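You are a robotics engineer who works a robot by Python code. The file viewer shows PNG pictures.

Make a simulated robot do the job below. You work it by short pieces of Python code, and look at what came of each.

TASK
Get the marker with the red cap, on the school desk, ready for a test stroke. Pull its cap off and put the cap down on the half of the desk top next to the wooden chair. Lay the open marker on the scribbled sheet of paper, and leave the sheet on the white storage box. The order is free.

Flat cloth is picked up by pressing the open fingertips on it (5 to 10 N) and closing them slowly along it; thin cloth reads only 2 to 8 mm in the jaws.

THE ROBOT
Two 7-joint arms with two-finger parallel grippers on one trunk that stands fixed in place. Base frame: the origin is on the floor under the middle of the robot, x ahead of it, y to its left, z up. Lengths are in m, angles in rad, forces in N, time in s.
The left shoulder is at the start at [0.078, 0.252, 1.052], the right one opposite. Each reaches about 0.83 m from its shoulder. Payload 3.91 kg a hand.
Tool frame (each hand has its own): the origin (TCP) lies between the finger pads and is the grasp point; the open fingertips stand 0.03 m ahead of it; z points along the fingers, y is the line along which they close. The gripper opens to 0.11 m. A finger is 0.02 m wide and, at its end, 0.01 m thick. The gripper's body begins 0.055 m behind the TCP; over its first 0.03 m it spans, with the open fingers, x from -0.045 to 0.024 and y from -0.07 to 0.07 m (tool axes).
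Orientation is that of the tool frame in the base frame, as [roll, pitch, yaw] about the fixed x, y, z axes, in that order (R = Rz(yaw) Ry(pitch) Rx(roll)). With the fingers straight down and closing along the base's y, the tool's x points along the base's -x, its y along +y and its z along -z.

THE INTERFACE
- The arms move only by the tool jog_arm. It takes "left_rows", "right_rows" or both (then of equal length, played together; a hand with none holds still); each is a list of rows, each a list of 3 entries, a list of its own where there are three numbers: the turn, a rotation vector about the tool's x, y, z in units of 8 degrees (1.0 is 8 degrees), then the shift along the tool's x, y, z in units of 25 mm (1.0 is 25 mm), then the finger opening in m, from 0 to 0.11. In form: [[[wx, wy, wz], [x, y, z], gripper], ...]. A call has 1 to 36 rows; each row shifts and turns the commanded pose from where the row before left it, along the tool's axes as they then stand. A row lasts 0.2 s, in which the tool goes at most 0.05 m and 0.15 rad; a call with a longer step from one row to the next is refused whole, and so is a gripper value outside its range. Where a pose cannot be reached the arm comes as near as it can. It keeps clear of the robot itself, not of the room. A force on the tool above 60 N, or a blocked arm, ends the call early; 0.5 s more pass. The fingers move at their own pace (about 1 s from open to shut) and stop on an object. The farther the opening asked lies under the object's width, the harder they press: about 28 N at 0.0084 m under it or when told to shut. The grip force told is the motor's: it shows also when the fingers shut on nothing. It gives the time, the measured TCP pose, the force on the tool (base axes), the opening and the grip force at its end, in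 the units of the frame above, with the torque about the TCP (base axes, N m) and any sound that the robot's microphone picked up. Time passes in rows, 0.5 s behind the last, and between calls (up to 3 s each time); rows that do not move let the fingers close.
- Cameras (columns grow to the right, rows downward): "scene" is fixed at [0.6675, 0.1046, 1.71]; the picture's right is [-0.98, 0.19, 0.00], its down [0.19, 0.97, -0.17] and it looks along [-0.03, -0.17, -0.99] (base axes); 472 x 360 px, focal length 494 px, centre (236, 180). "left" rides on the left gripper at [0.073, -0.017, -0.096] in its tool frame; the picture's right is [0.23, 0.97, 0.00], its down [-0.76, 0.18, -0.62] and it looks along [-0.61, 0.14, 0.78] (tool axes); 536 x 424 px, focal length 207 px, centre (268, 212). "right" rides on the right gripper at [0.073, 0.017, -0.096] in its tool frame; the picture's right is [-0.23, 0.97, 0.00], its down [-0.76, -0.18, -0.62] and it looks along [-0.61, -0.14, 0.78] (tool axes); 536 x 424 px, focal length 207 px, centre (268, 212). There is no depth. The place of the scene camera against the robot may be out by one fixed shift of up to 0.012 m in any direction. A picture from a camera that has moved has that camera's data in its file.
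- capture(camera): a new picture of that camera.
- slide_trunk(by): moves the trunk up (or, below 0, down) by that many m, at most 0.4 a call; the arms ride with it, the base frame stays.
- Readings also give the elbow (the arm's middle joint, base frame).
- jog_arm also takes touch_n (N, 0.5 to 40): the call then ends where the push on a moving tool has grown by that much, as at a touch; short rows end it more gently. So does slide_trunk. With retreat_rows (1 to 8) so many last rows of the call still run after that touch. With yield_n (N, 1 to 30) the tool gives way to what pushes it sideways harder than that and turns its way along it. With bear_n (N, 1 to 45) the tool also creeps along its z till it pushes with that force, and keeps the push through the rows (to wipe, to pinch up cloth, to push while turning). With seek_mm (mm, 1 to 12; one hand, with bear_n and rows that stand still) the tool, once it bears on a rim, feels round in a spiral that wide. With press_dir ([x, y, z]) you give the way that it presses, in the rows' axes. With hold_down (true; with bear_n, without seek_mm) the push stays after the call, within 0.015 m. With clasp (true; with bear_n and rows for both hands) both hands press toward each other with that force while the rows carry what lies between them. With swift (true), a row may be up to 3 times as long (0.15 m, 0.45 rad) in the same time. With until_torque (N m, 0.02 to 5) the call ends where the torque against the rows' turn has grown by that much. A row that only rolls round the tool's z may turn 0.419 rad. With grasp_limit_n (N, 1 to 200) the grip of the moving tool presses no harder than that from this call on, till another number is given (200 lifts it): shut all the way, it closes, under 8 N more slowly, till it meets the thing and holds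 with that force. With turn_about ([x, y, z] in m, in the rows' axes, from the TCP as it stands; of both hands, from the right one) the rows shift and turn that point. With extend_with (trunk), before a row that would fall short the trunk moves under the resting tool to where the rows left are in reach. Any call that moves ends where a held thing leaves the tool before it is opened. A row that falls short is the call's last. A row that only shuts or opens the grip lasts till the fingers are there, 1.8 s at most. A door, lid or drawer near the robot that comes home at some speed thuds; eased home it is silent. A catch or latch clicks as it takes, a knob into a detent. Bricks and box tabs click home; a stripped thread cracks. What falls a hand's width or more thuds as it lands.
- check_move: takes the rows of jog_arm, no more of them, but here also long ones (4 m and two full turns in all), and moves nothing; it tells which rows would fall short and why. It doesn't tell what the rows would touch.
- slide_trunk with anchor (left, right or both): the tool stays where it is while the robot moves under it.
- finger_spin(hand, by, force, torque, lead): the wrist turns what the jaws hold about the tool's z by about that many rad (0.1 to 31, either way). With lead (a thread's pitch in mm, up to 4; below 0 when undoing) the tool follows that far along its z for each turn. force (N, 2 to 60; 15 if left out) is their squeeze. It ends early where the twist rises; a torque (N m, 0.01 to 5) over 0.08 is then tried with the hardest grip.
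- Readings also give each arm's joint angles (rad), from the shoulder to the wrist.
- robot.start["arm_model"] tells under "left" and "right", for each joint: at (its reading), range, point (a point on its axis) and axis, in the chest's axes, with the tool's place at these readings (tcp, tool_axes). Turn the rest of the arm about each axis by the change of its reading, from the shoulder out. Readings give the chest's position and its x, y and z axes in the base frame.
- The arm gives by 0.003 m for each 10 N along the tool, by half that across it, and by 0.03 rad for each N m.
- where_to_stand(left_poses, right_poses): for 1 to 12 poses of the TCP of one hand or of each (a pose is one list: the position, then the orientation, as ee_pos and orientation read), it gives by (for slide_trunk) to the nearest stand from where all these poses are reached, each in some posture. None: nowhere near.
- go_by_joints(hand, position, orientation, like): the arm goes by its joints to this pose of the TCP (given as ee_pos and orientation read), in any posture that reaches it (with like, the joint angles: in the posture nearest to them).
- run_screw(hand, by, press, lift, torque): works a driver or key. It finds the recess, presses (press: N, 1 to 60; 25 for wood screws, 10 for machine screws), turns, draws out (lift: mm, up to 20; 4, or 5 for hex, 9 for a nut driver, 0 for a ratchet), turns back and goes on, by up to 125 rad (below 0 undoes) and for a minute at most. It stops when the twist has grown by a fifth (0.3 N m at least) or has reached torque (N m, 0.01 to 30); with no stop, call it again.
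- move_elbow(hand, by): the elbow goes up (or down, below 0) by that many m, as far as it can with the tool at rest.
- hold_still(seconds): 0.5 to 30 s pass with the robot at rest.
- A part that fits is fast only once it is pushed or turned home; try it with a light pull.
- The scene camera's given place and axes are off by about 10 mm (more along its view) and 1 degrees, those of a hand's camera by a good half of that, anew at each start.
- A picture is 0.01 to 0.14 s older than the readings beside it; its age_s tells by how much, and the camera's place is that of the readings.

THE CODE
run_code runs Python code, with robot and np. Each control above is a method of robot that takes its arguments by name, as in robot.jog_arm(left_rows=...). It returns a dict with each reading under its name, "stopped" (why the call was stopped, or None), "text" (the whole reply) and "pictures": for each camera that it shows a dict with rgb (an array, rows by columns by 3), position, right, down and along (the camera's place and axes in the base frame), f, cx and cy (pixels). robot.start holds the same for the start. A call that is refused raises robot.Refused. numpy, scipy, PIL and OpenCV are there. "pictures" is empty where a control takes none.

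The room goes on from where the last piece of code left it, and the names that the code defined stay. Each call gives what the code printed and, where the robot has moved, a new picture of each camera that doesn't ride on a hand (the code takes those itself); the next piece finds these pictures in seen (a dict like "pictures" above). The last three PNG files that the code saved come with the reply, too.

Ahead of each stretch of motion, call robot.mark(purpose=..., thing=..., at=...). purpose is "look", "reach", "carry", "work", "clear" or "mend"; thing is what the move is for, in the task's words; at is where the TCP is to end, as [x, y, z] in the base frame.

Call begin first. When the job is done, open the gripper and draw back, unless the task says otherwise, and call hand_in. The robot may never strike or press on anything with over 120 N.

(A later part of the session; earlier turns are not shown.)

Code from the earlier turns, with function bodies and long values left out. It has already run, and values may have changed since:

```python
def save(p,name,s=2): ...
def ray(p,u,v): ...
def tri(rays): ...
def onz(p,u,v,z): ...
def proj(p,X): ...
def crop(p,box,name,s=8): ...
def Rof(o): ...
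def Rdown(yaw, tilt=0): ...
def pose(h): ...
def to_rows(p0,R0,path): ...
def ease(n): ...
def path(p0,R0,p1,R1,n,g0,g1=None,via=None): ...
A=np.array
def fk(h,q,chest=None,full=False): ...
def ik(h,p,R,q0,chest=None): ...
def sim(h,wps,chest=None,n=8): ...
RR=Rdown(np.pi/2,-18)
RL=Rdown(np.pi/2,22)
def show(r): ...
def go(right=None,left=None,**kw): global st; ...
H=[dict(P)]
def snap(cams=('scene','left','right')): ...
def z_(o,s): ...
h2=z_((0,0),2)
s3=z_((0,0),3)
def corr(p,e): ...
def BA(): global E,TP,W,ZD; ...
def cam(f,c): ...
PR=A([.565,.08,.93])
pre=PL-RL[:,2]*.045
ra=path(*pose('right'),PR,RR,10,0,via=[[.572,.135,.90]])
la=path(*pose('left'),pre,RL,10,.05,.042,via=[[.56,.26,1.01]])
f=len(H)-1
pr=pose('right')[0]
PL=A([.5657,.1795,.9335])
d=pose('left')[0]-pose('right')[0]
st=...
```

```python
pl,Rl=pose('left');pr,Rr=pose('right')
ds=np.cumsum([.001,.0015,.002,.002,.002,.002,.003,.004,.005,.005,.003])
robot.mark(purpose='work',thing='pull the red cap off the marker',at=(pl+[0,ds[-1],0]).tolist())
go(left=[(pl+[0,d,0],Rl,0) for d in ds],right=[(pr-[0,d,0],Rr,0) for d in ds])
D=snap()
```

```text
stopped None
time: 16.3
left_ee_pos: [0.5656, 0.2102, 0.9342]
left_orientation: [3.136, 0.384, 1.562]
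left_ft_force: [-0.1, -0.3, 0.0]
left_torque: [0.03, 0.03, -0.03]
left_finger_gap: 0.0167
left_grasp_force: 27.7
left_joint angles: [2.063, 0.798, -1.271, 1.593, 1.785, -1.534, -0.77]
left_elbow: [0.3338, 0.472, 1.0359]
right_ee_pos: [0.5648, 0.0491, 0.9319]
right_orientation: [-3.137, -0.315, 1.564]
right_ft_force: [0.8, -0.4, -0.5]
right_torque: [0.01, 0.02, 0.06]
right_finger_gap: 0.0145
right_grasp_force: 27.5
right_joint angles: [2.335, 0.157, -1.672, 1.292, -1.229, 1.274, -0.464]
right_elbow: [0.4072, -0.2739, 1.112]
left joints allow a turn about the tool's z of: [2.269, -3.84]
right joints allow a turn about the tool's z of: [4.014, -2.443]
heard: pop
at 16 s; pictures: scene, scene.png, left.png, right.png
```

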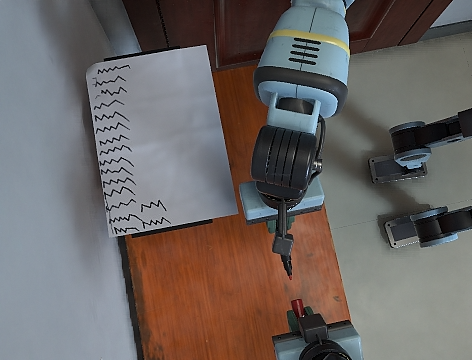

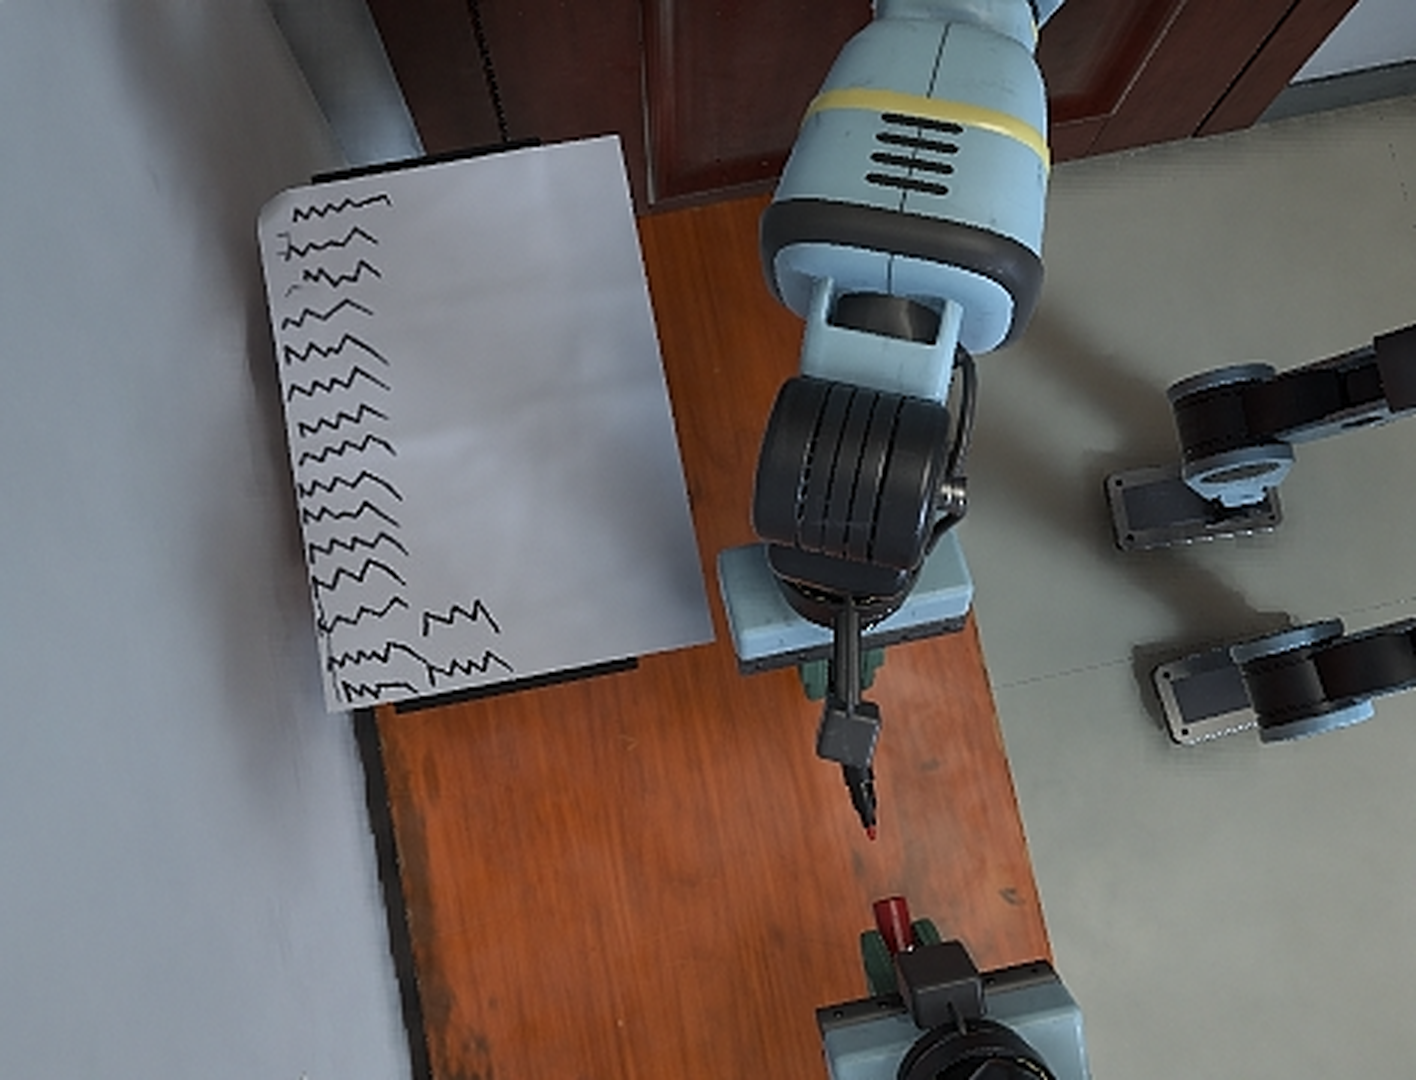

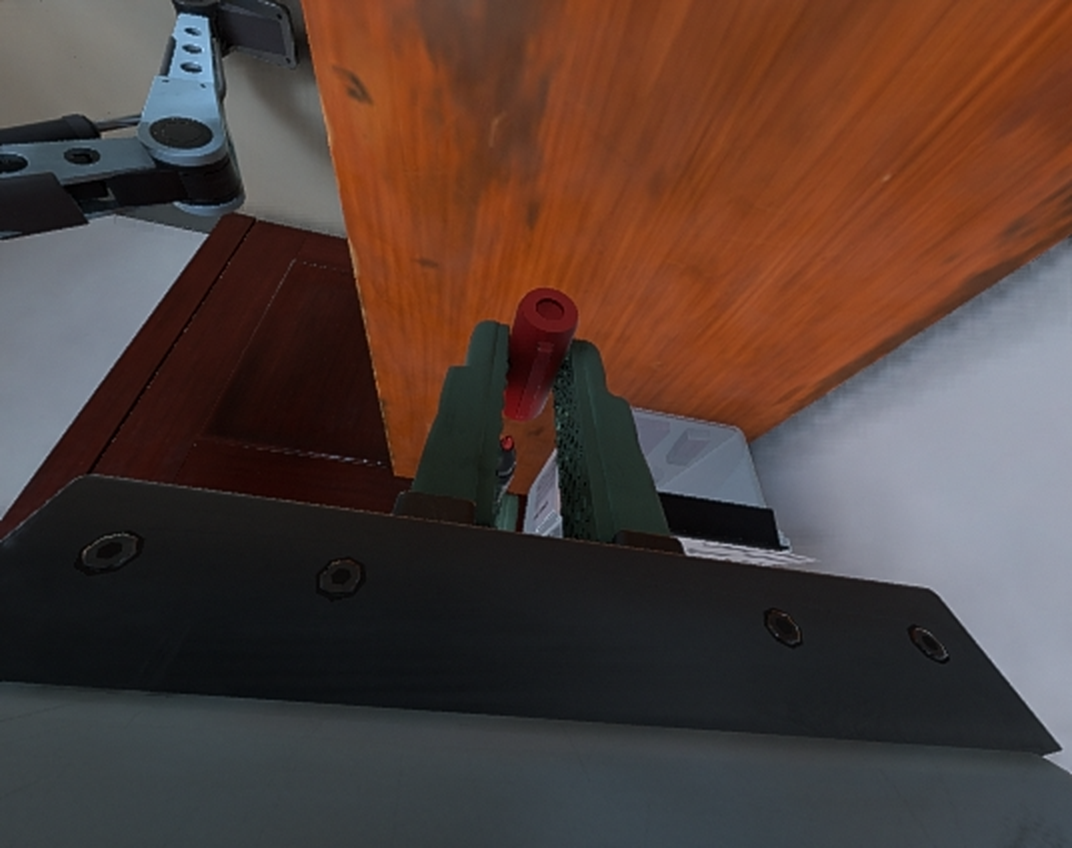

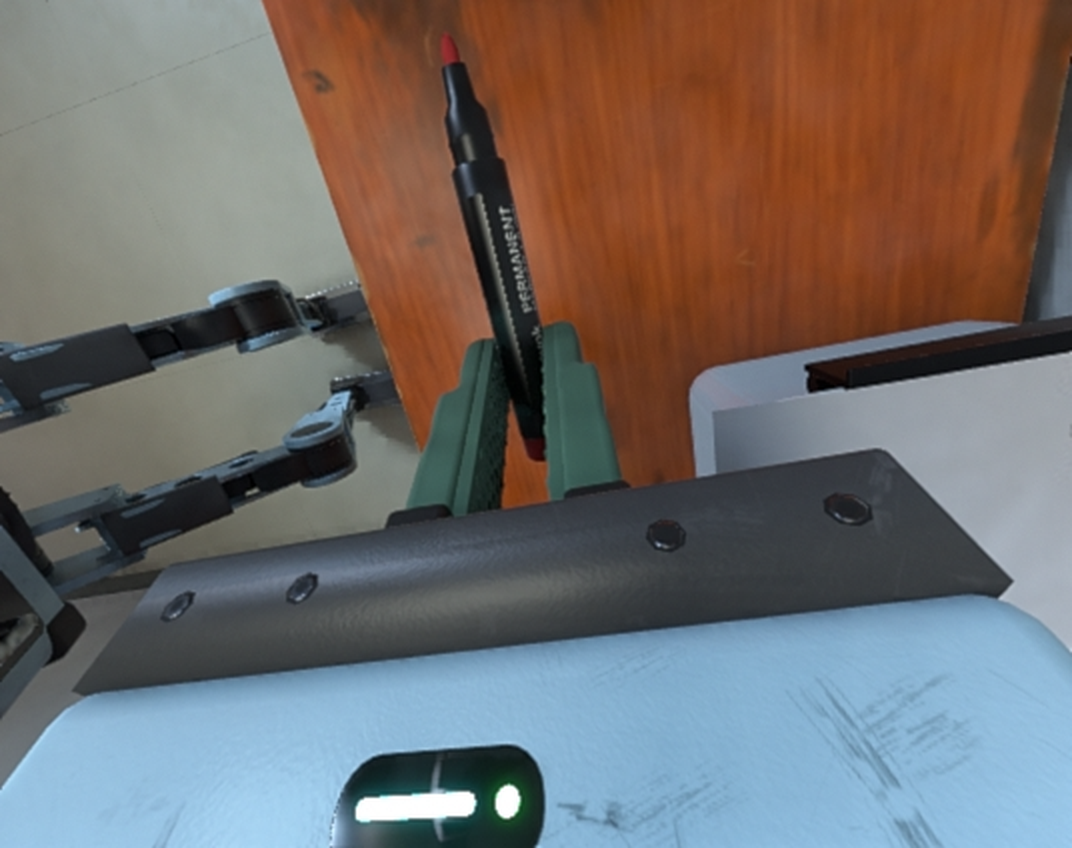

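```python
robot.mark(purpose='carry',thing='red cap',at=[.60,.195,.814])
go(left=path(*pose('left'),[.60,.195,.824],RL,9,0,via=[[.598,.20,.88]]))
p0,R0=pose('left')
go(left=[(A([p0[0],p0[1],z]),R0,0) for z in np.arange(p0[2]-.002,.806,-.002)],touch_n=2)
D=snap(('left',))
```

```text
stopped None
time: 18.5
left_ee_pos: [0.5983, 0.1953, 0.8239]
left_orientation: [3.137, 0.384, 1.568]
left_ft_force: [0.7, -1.4, 0.1]
left_torque: [0.03, -0.01, 0.0]
left_finger_gap: 0.0167
left_grasp_force: 28.2
left_joint angles: [1.92, 0.702, -1.37, 1.435, 1.686, -1.349, -0.887]
left_elbow: [0.3464, 0.4434, 0.9946]
right_ee_pos: [0.5662, 0.0484, 0.9313]
right_orientation: [-3.137, -0.316, 1.565]
right_ft_force: [-0.6, 0.3, 0.1]
right_torque: [0.01, 0.0, 0.0]
right_finger_gap: 0.0145
right_grasp_force: 28.8
right_joint angles: [2.334, 0.155, -1.672, 1.29, -1.229, 1.274, -0.464]
right_elbow: [0.4072, -0.2739, 1.112]
left joints allow a turn about the tool's z of: [2.094, -3.84]
stopped stopped in row 7 (left hand): the force on the tool changed by as much as was asked; the commanded pose now lies on the row's line, as far along as the tool got
time: 20.4
left_ee_pos: [0.5993, 0.196, 0.815]
left_orientation: [-3.138, 0.385, 1.574]
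left_ft_force: [0.2, 0.1, 1.1]
left_torque: [0.01, 0.02, -0.01]
left_finger_gap: 0.0167
left_grasp_force: 27.1
left_joint angles: [1.904, 0.695, -1.37, 1.419, 1.681, -1.34, -0.897]
left_elbow: [0.3454, 0.4415, 0.9924]
right_ee_pos: [0.5661, 0.0483, 0.9313]
right_orientation: [-3.137, -0.316, 1.565]
right_ft_force: [0.0, -0.3, -0.1]
right_torque: [-0.03, -0.02, -0.02]
right_finger_gap: 0.0145
right_grasp_force: 28.1
right_joint angles: [2.334, 0.155, -1.672, 1.29, -1.229, 1.274, -0.464]
right_elbow: [0.4072, -0.2739, 1.112]
left joints allow a turn about the tool's z of: [2.094, -3.84]
stopped in row 7 (left hand): the force on the tool changed by as much as was asked; the commanded pose now lies on the row's line, as far along as the tool got
at 20 s; pictures: scene, left.png
```

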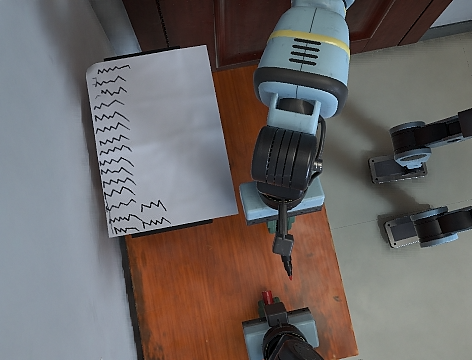

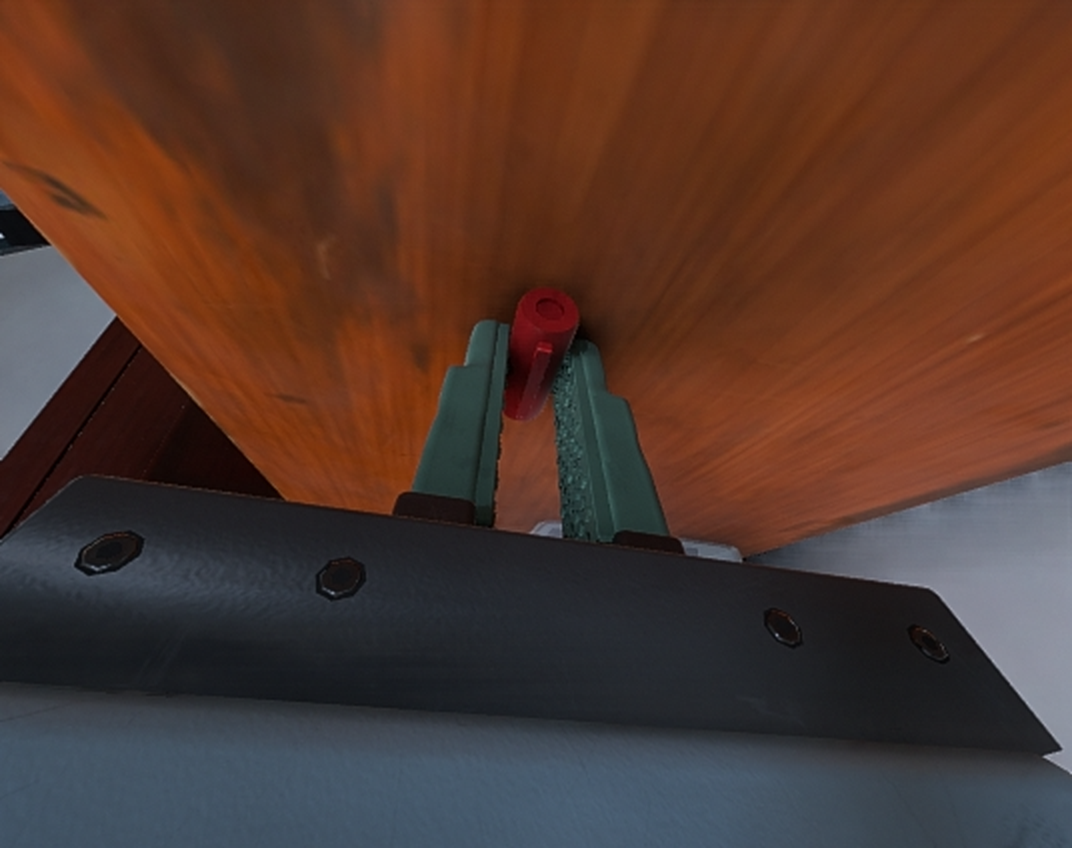

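```python
LB=[.53,.27,.98]
robot.mark(purpose='clear',thing='red cap',at=LB)
p0,R0=pose('left')
go(left=[(p0,R0,g) for g in (.014,.018,.022,.026,.030)]+path(p0,R0,LB,RL,11,.03,.05,via=[[p0[0],p0[1]+.01,.88],[.59,.23,.94]]))
D=snap(('scene','left'))
```

```text
stopped None
time: 24.8
left_ee_pos: [0.5316, 0.267, 0.9797]
left_orientation: [-3.141, 0.378, 1.577]
left_ft_force: [-0.1, 0.0, 0.2]
left_torque: [-0.04, -0.02, -0.03]
left_finger_gap: 0.0505
left_grasp_force: 0.0
left_joint angles: [2.122, 0.956, -1.22, 1.679, 1.873, -1.641, -0.784]
left_elbow: [0.2935, 0.5092, 1.0555]
right_ee_pos: [0.5662, 0.0483, 0.9313]
right_orientation: [-3.137, -0.316, 1.565]
right_ft_force: [0.8, -1.1, 0.0]
right_torque: [-0.01, 0.0, -0.02]
right_finger_gap: 0.0145
right_grasp_force: 27.8
right_joint angles: [2.334, 0.155, -1.672, 1.29, -1.229, 1.274, -0.464]
right_elbow: [0.4072, -0.2739, 1.112]
left joints allow a turn about the tool's z of: [2.269, -3.84]
at 25 s; pictures: scene, scene.png, left.png
```

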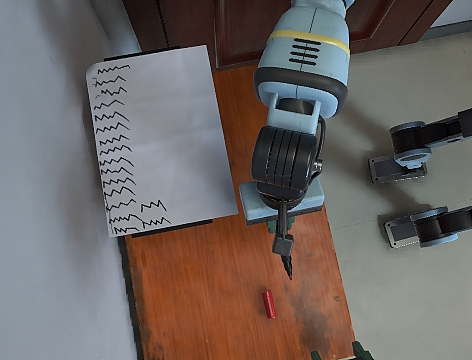

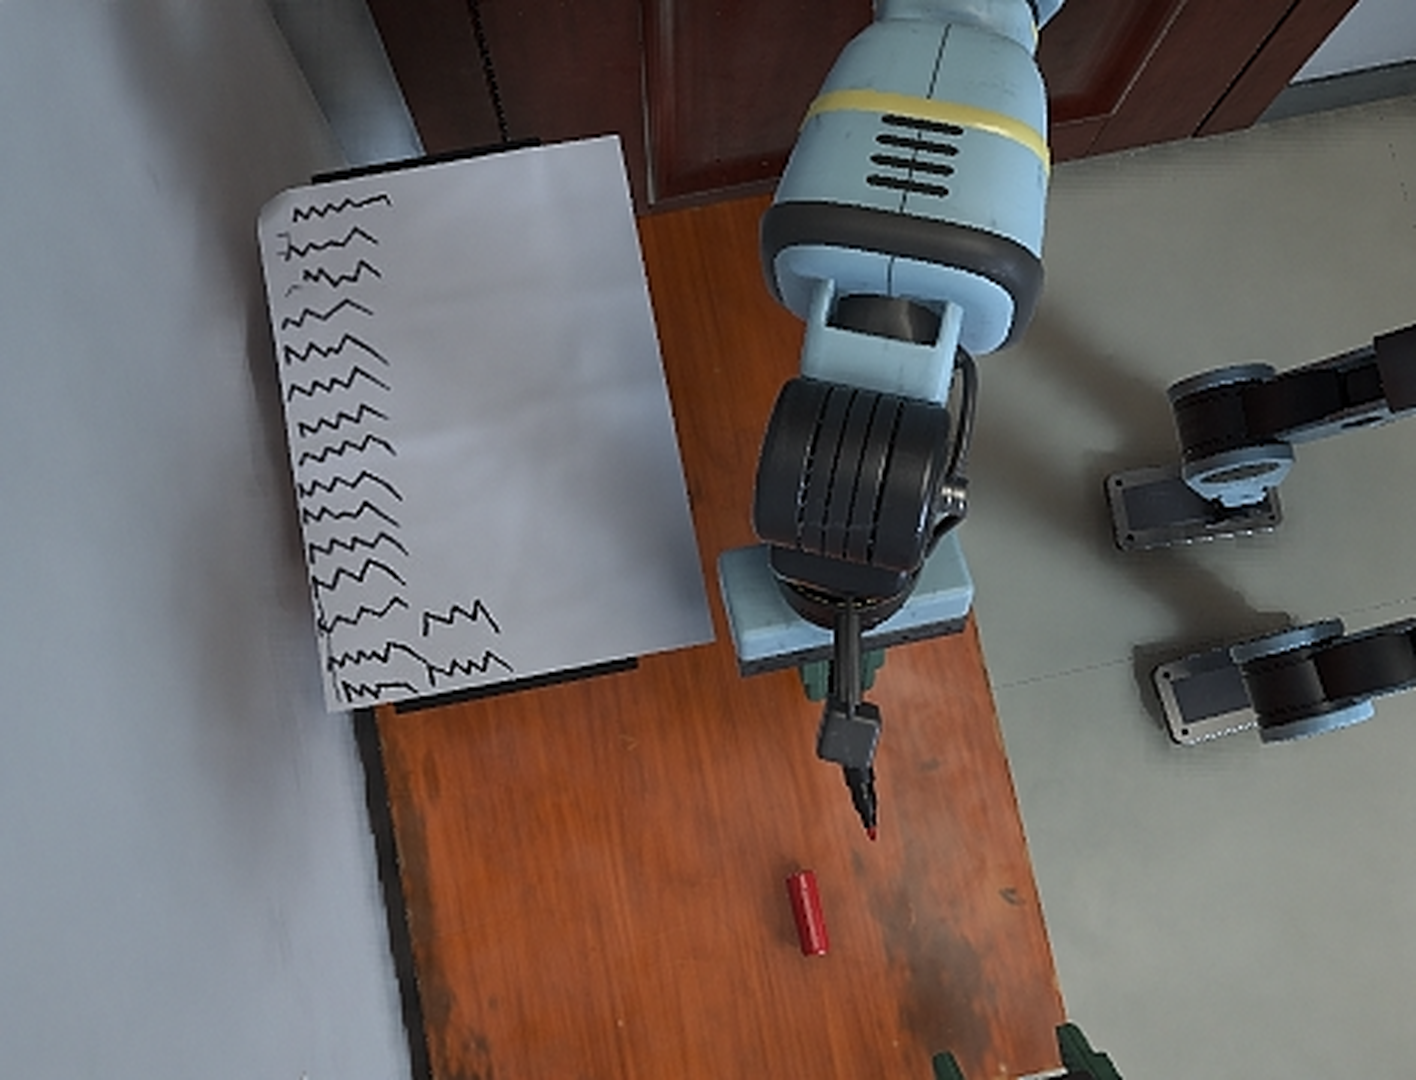

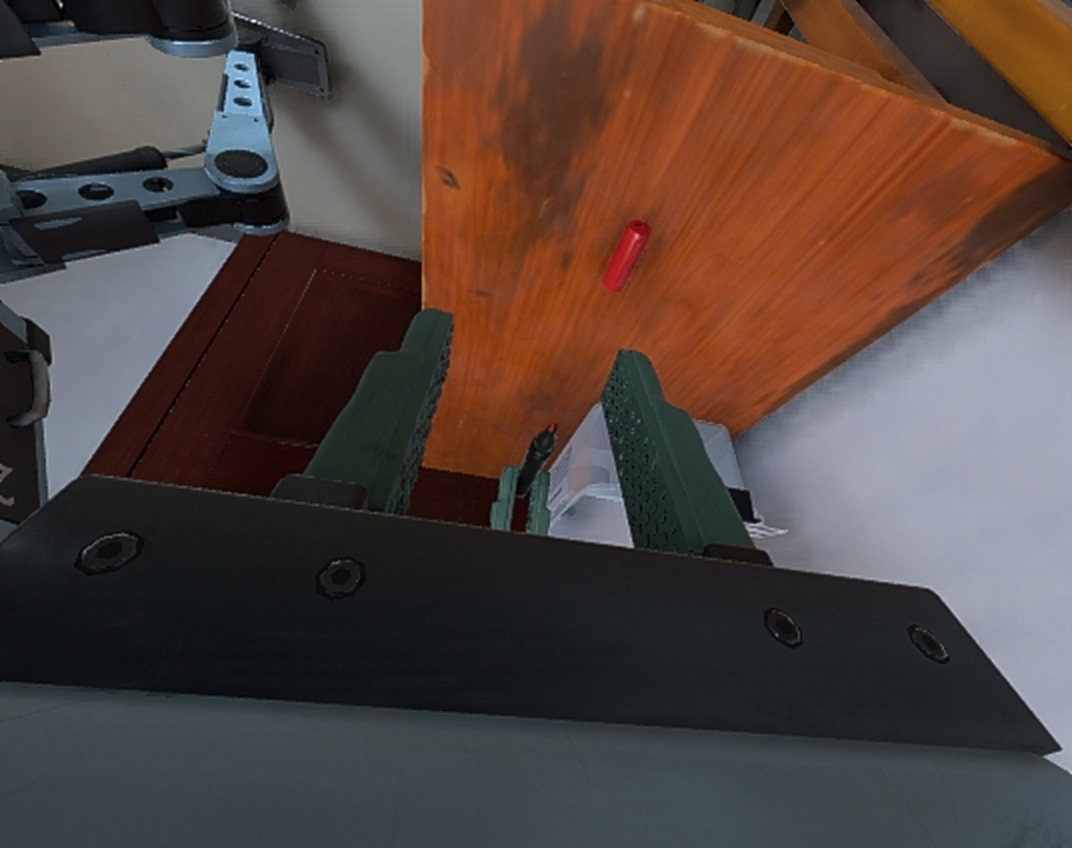

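```python
c=A([onz(cam(0,'scene'),u/3,v/3,.904) for u,v in [(617,135),(714,640),(329,712),(255,195)]]);print(c.round(3),c.mean(0))
yaw=np.radians(40);RS=Rdown(yaw,-17.4);dv=A([np.cos(yaw),np.sin(yaw),0])
PS=A([.718,-.123,.934])-.04*dv;print(PS)
ra=path(*pose('right'),PS+[0,0,.018],RS,14,0,via=[[.567,.03,1.02],[.67,-.14,1.02]])
print(np.round([a[0] for a in ra],3))
t=robot.check_move(right_rows=to_rows(*pose('right'),ra+[(PS-[0,0,.01],RS,0)]))['text'];print(t)
if t.startswith('every'):
    robot.mark(purpose='carry',thing='open marker',at=PS.tolist())
    go(right=ra);D=snap(('scene','right'))
```

```text
[[ 0.619 -0.27   0.904]
 [ 0.624  0.025  0.904]
 [ 0.832  0.021  0.904]
 [ 0.827 -0.275  0.904]] [ 0.72565553 -0.1246574   0.904     ]
[ 0.68735822 -0.1487115   0.934     ]
[[ 0.567  0.046  0.941]
 [ 0.569  0.04   0.953]
 [ 0.573  0.03   0.967]
 [ 0.581  0.015  0.979]
 [ 0.592 -0.005  0.99 ]
 [ 0.605 -0.028  0.997]
 [ 0.621 -0.054  1.   ]
 [ 0.636 -0.079  1.   ]
 [ 0.651 -0.102  0.996]
 [ 0.664 -0.12   0.988]
 [ 0.674 -0.134  0.979]
 [ 0.681 -0.143  0.969]
 [ 0.685 -0.147  0.959]
 [ 0.687 -0.149  0.952]]
every row is in reach
stopped None
time: 27.9
left_ee_pos: [0.5318, 0.2668, 0.9797]
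left_orientation: [-3.141, 0.378, 1.577]
left_ft_force: [-0.8, 1.0, 0.5]
left_torque: [-0.02, 0.01, -0.03]
left_finger_gap: 0.0505
left_grasp_force: 0.0
left_joint angles: [2.122, 0.955, -1.22, 1.679, 1.873, -1.642, -0.784]
left_elbow: [0.2947, 0.5072, 1.0576]
right_ee_pos: [0.6864, -0.1488, 0.9509]
right_orientation: [3.137, -0.302, 0.696]
right_ft_force: [-0.4, -0.3, -0.9]
right_torque: [-0.01, 0.01, 0.01]
right_finger_gap: 0.0145
right_grasp_force: 27.8
right_joint angles: [2.4, 0.408, -1.787, 1.126, -1.314, 1.269, -0.003]
right_elbow: [0.3864, -0.358, 1.1228]
right joints allow a turn about the tool's z of: [3.316, -2.967]
at 28 s; pictures: scene, scene.png, right.png
```

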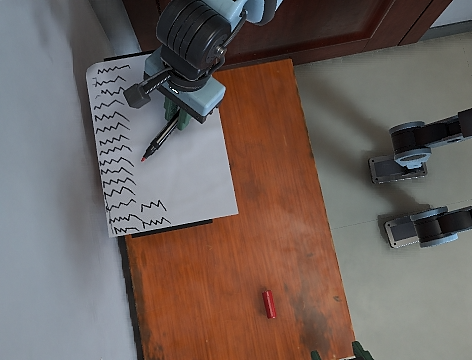

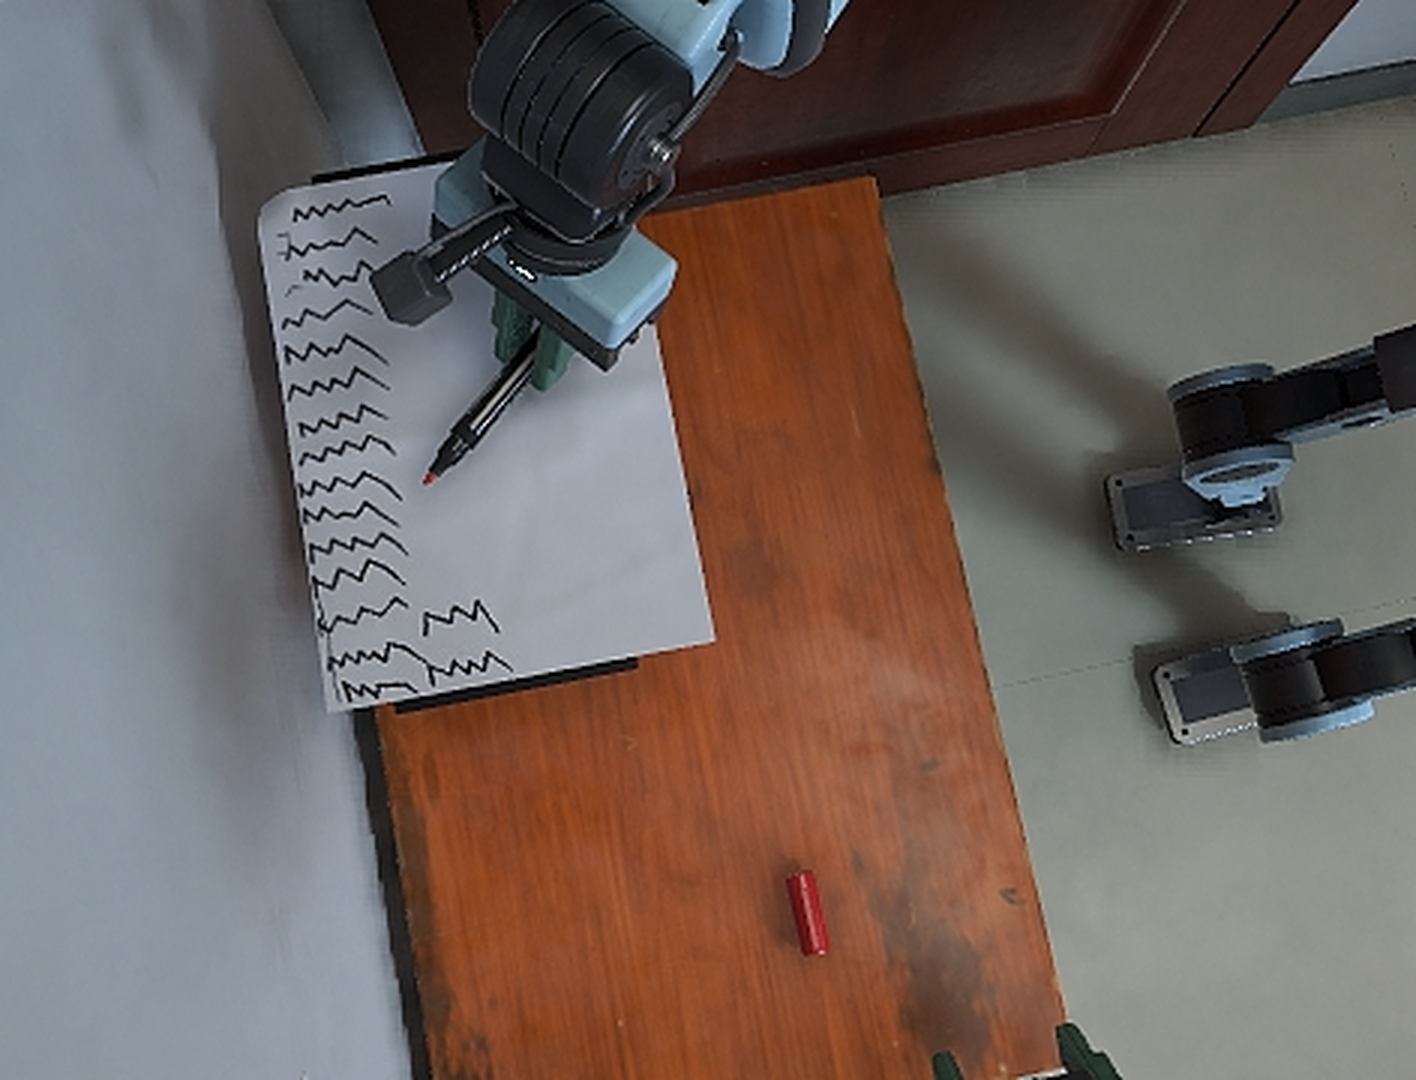

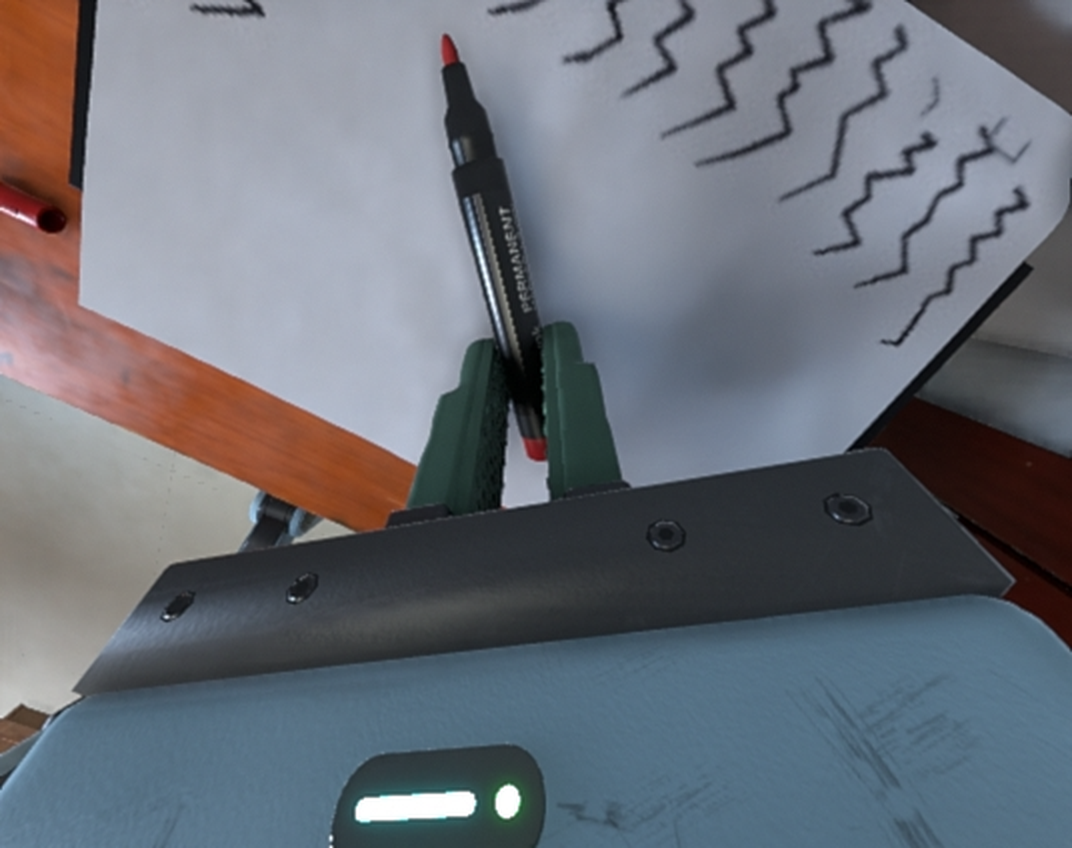

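```python
p0,R0=pose('right')
robot.mark(purpose='carry',thing='open marker',at=[p0[0],p0[1],.933])
go(right=[(A([p0[0],p0[1],z]),R0,0) for z in [.947,.943,.940]+list(np.arange(.938,.921,-.002))],touch_n=2)
D=snap(('right',))
```

```text
stopped stopped in row 9 (right hand): the force on the tool changed by as much as was asked; the commanded pose now lies on the row's line, as far along as the tool got
time: 30.2
left_ee_pos: [0.5317, 0.2669, 0.9796]
left_orientation: [-3.141, 0.378, 1.577]
left_ft_force: [0.0, 0.8, -0.1]
left_torque: [0.0, -0.04, 0.0]
left_finger_gap: 0.0505
left_grasp_force: 0.0
left_joint angles: [2.122, 0.955, -1.22, 1.679, 1.873, -1.642, -0.784]
left_elbow: [0.2947, 0.5072, 1.0576]
right_ee_pos: [0.6867, -0.1475, 0.9331]
right_orientation: [3.139, -0.303, 0.696]
right_ft_force: [0.7, 0.9, 0.4]
right_torque: [0.03, 0.01, -0.01]
right_finger_gap: 0.0145
right_grasp_force: 27.8
right_joint angles: [2.374, 0.412, -1.792, 1.133, -1.33, 1.241, -0.002]
right_elbow: [0.3896, -0.356, 1.1141]
right joints allow a turn about the tool's z of: [3.142, -2.967]
stopped in row 9 (right hand): the force on the tool changed by as much as was asked; the commanded pose now lies on the row's line, as far along as the tool got
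at 30 s; pictures: scene, right.png
```

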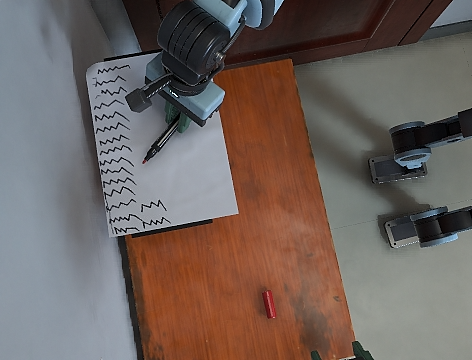

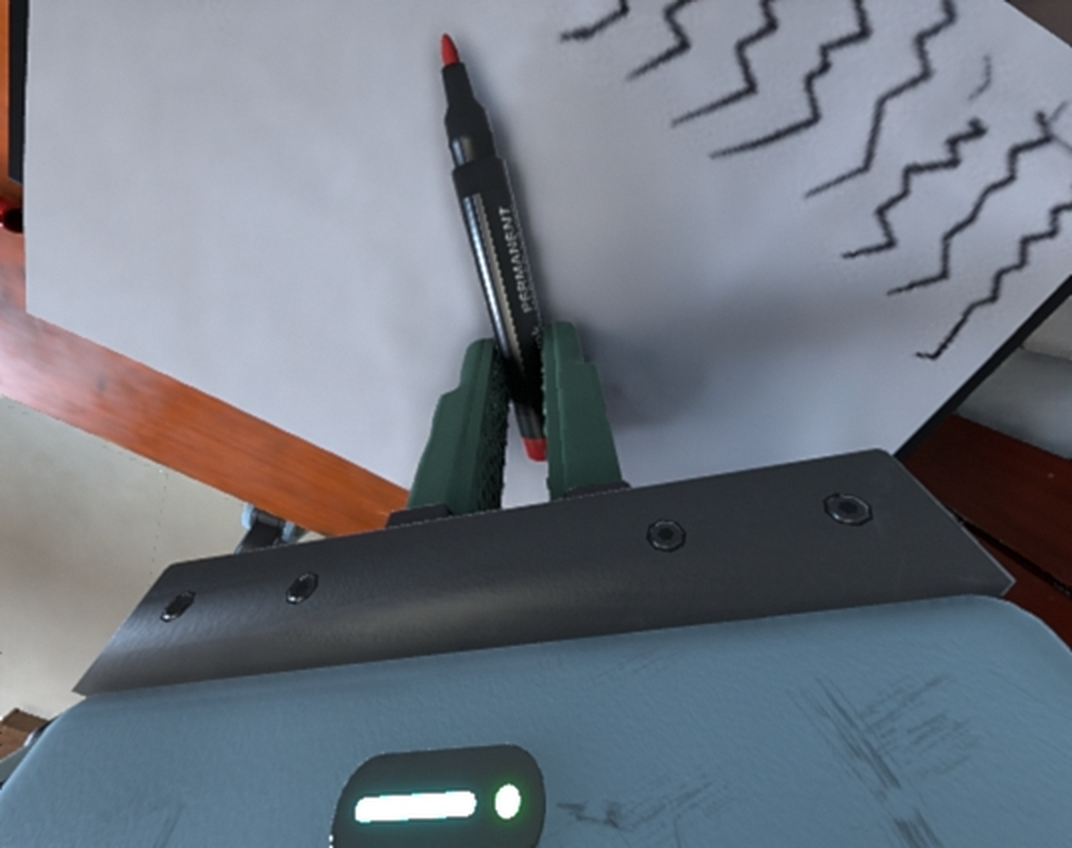

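```python
RB=[.56,-.19,1.06]
robot.mark(purpose='clear',thing='open marker',at=RB)
p0,R0=pose('right')
go(right=[(p0+[0,0,dz],R0,g) for g,dz in ((.012,0),(.016,0),(.020,.0005),(.024,.001),(.030,.002))])
D=snap(('right',))
```

```text
stopped None
time: 31.9
left_ee_pos: [0.5318, 0.2669, 0.9797]
left_orientation: [-3.141, 0.378, 1.577]
left_ft_force: [-0.3, -0.4, -0.2]
left_torque: [0.02, -0.03, -0.04]
left_finger_gap: 0.0505
left_grasp_force: 0.1
left_joint angles: [2.122, 0.955, -1.22, 1.679, 1.873, -1.642, -0.784]
left_elbow: [0.2947, 0.5072, 1.0576]
right_ee_pos: [0.6866, -0.1487, 0.9357]
right_orientation: [3.139, -0.303, 0.696]
right_ft_force: [-0.2, 0.4, -0.4]
right_torque: [0.01, 0.04, -0.04]
right_finger_gap: 0.0299
right_grasp_force: 0.1
right_joint angles: [2.377, 0.414, -1.792, 1.14, -1.328, 1.243, 0.003]
right_elbow: [0.3899, -0.3597, 1.1168]
right joints allow a turn about the tool's z of: [3.316, -2.967]
at 32 s; pictures: scene, right.png
```

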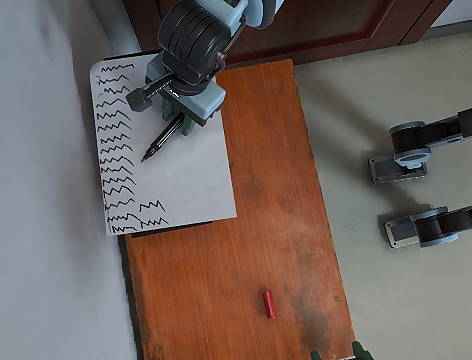

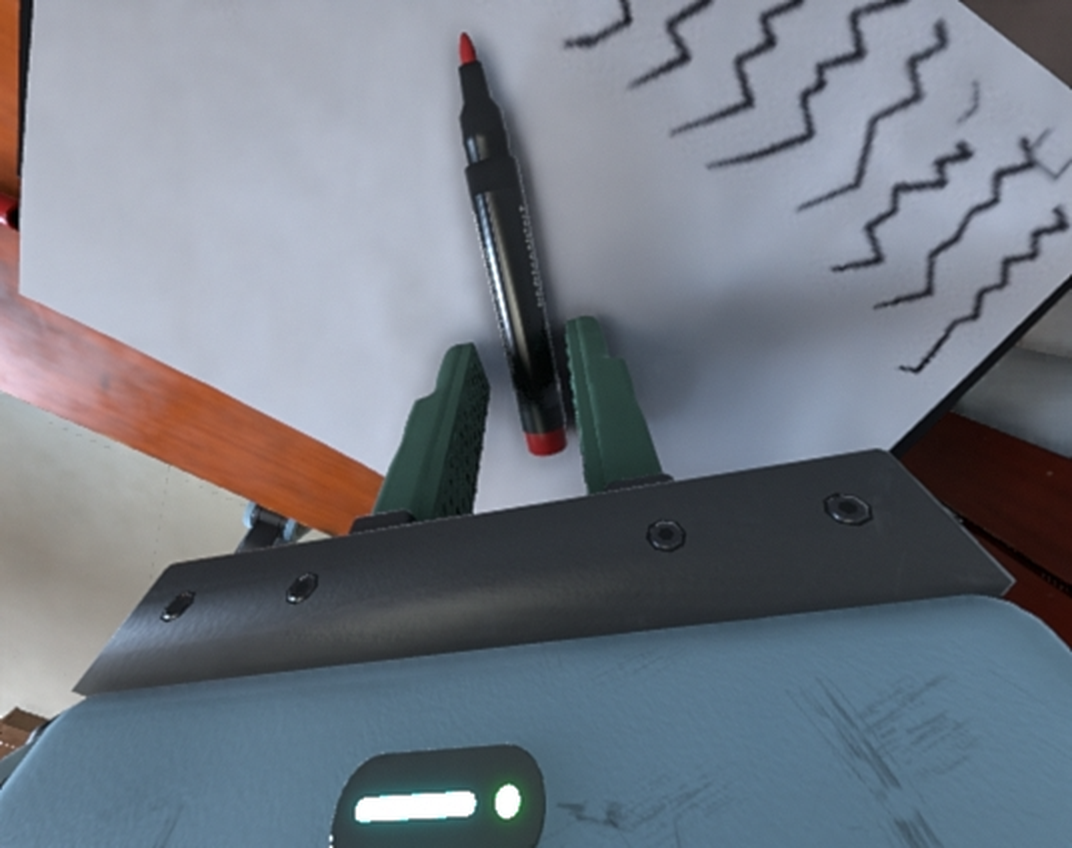

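```python
def redc(p,box):
    a=p['rgb'][box[1]:box[3],box[0]:box[2]].astype(int);m=(a[...,0]>1.8*a[...,1])&(a[...,0]>1.6*a[...,2])&(a[...,0]>60)
    v,u=np.nonzero(m);return round(u.mean()+box[0],2),round(v.mean()+box[1],2)
a=redc(D['right'],(200,0,290,50));D=snap(('right',));print(a,redc(D['right'],(200,0,290,50)))
```

```text
(np.float64(232.94), np.float64(24.82)) (np.float64(232.88), np.float64(24.68))
at 32 s; pictures: right.png
```

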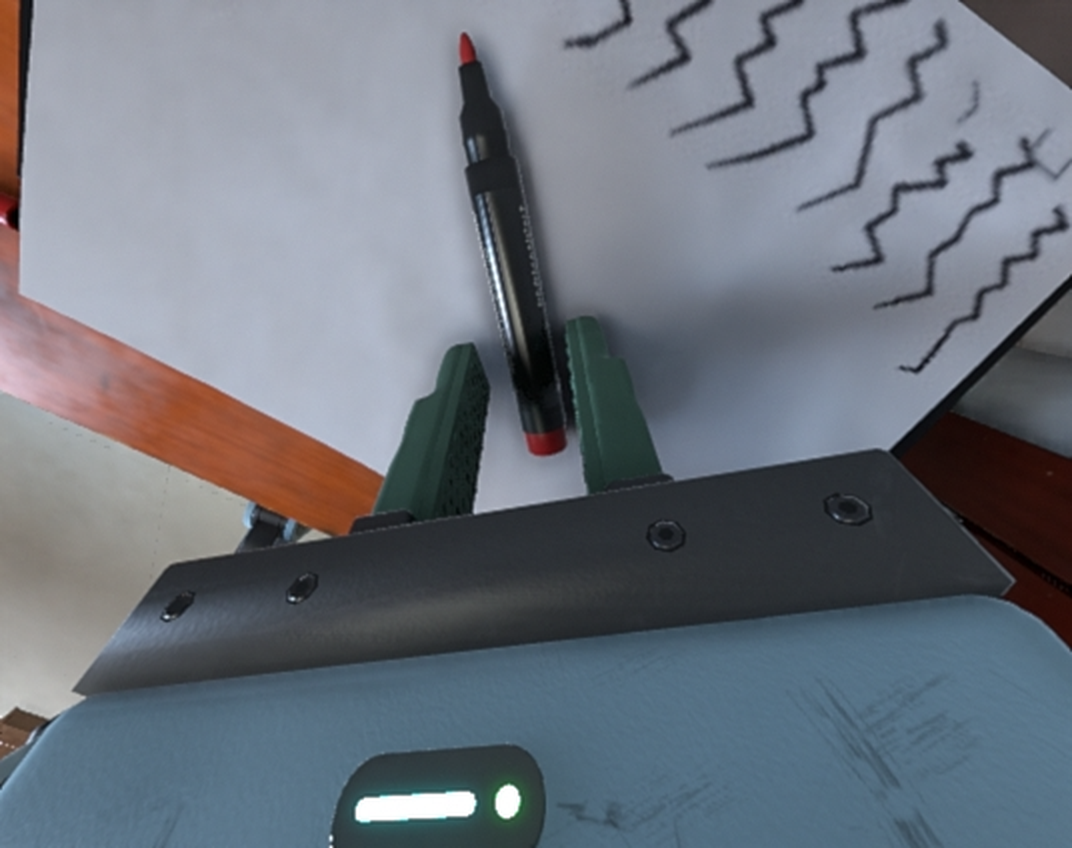

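```python
p0,R0=pose('right')
robot.mark(purpose='clear',thing='open marker',at=RB)
go(right=path(p0,R0,RB,RS,11,.03,.08,via=[[p0[0]-.003,p0[1]-.003,1.0],[.67,-.16,1.05]]))
D=snap()
```

```text
stopped None
time: 34.9
left_ee_pos: [0.5318, 0.2668, 0.9797]
left_orientation: [-3.141, 0.378, 1.577]
left_ft_force: [-0.3, 1.1, -0.1]
left_torque: [-0.02, 0.0, -0.02]
left_finger_gap: 0.0505
left_grasp_force: 0.1
left_joint angles: [2.124, 0.955, -1.22, 1.679, 1.874, -1.642, -0.784]
left_elbow: [0.2947, 0.5072, 1.0576]
right_ee_pos: [0.559, -0.1887, 1.0571]
right_orientation: [3.141, -0.306, 0.698]
right_ft_force: [-0.3, -0.3, -0.1]
right_torque: [-0.01, -0.02, -0.04]
right_finger_gap: 0.0808
right_grasp_force: 0.1
right_joint angles: [2.656, 0.726, -1.714, 1.653, -1.244, 1.442, 0.232]
right_elbow: [0.3152, -0.4506, 1.1785]
right joints allow a turn about the tool's z of: [2.793, -3.142]
at 35 s; pictures: scene, scene.png, left.png, right.png
```

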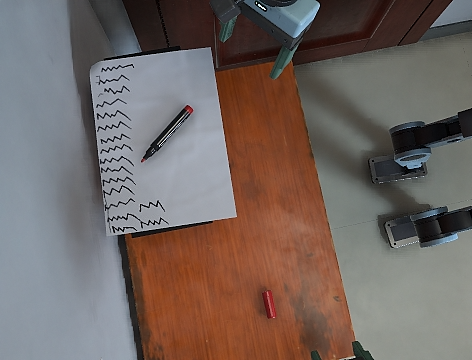

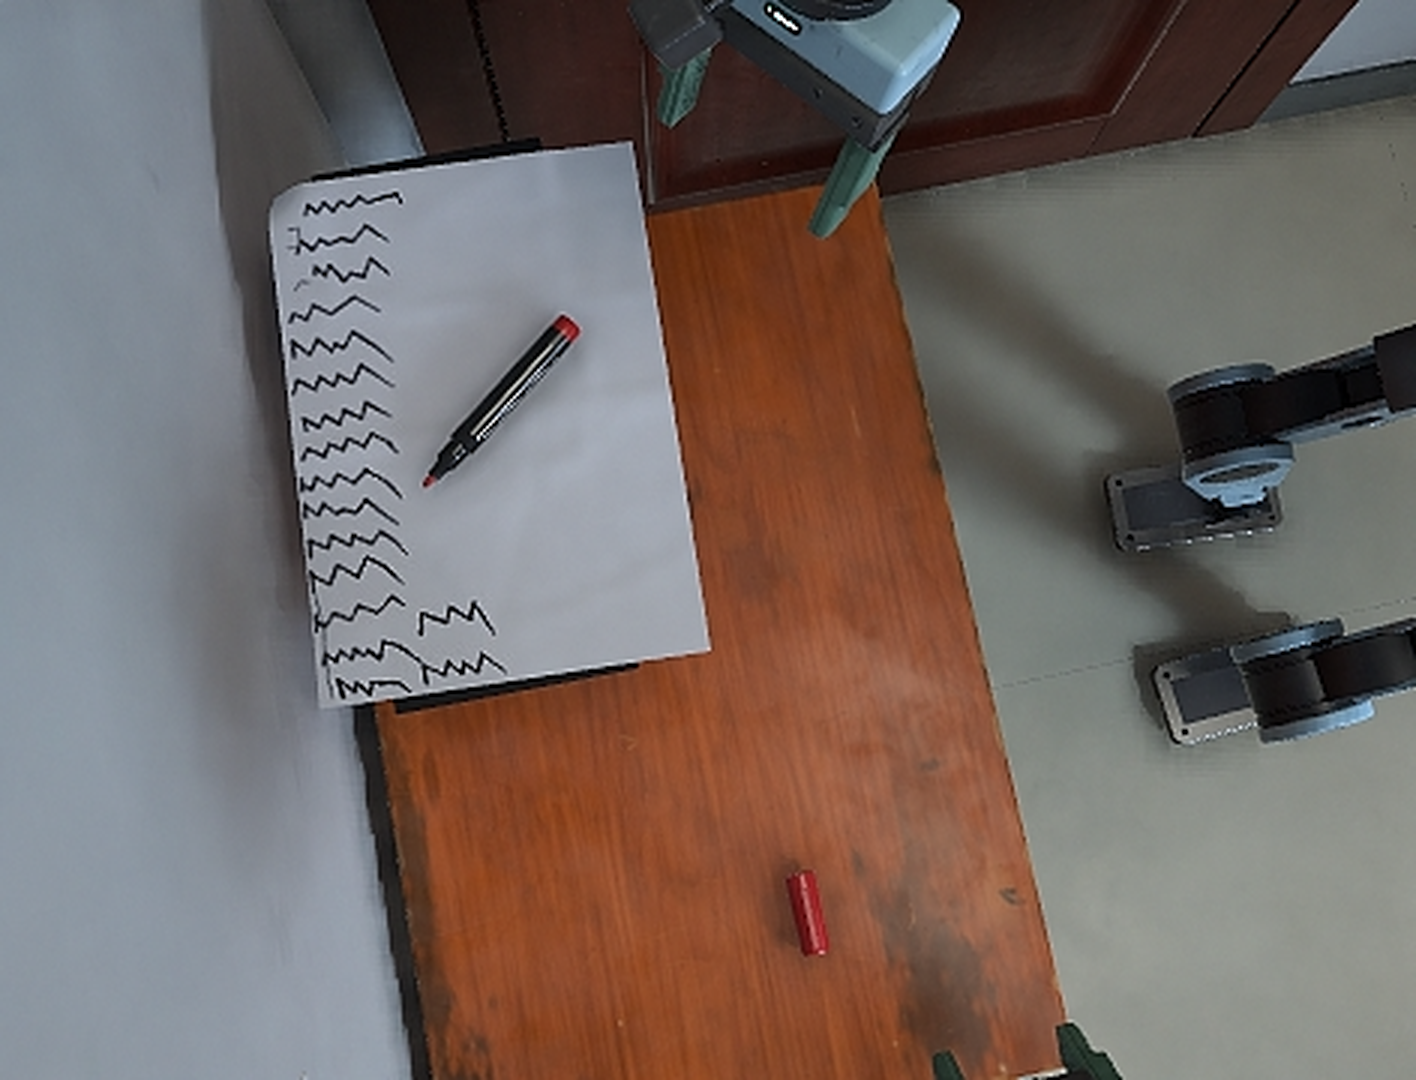

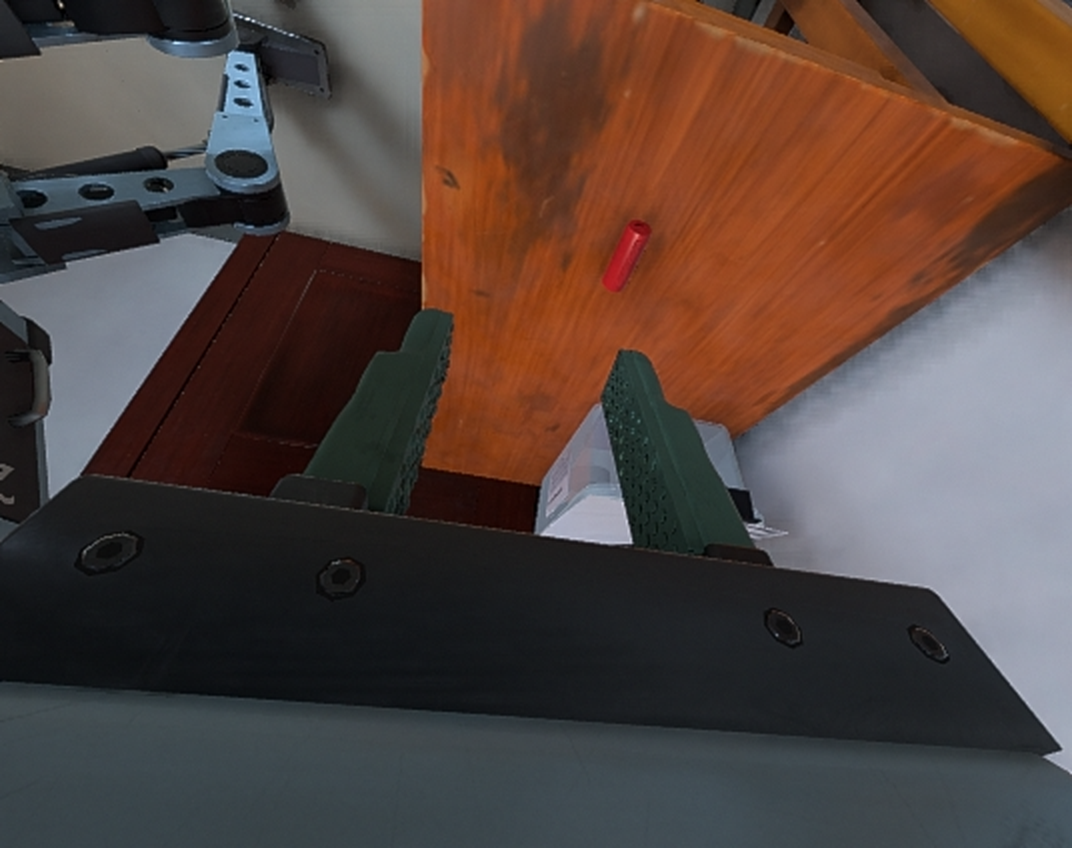

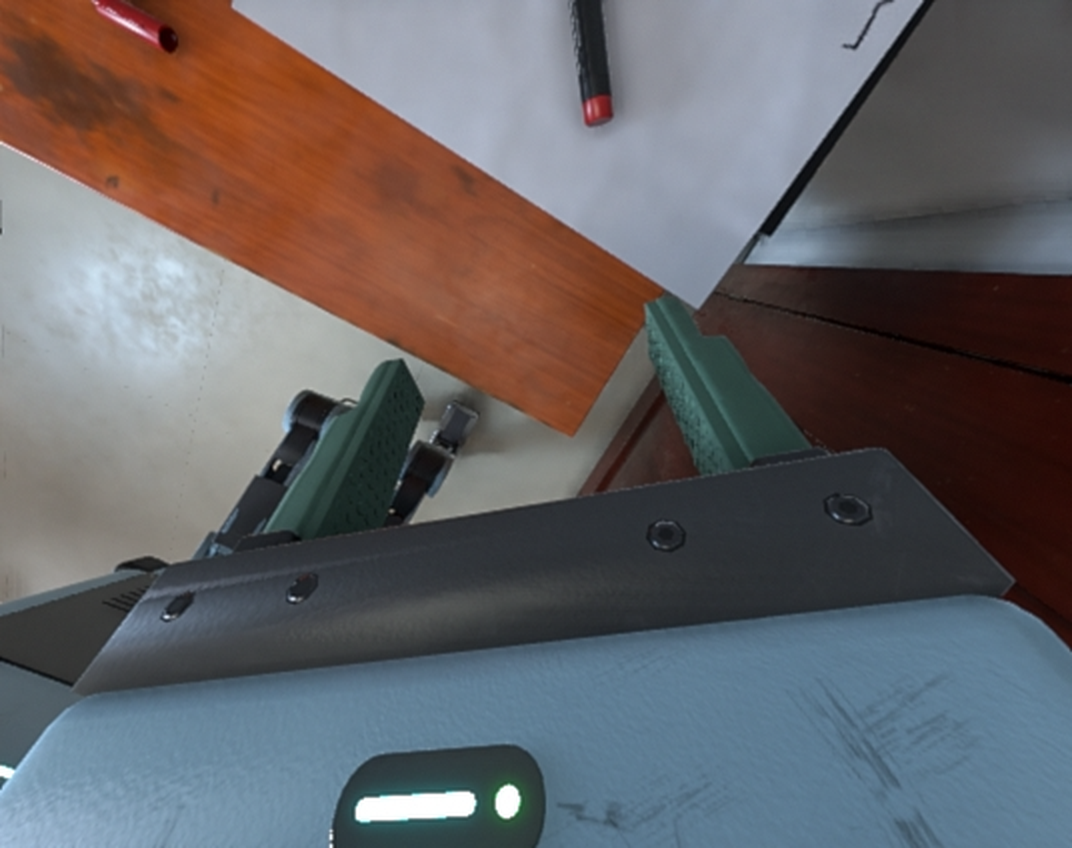

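```python
def m(D): return redc(D['scene'],(170,95,205,125)),redc(D['right'],(270,35,330,80))
print(m(D))
for i in range(2):
    robot.hold_still(seconds=1.5);D=snap(('scene','right'));print(m(D))
print('cap',onz(cam(0,'scene'),*s3(808,912),.792))
```

```text
((np.float64(188.84), np.float64(109.05)), (np.float64(298.77), np.float64(53.8)))
((np.float64(188.84), np.float64(109.05)), (np.float64(298.91), np.float64(53.7)))
((np.float64(188.84), np.float64(109.05)), (np.float64(298.83), np.float64(53.7)))
cap [0.59806762 0.18361976 0.792     ]
at 38 s; pictures: scene, scene.png, right.png
```

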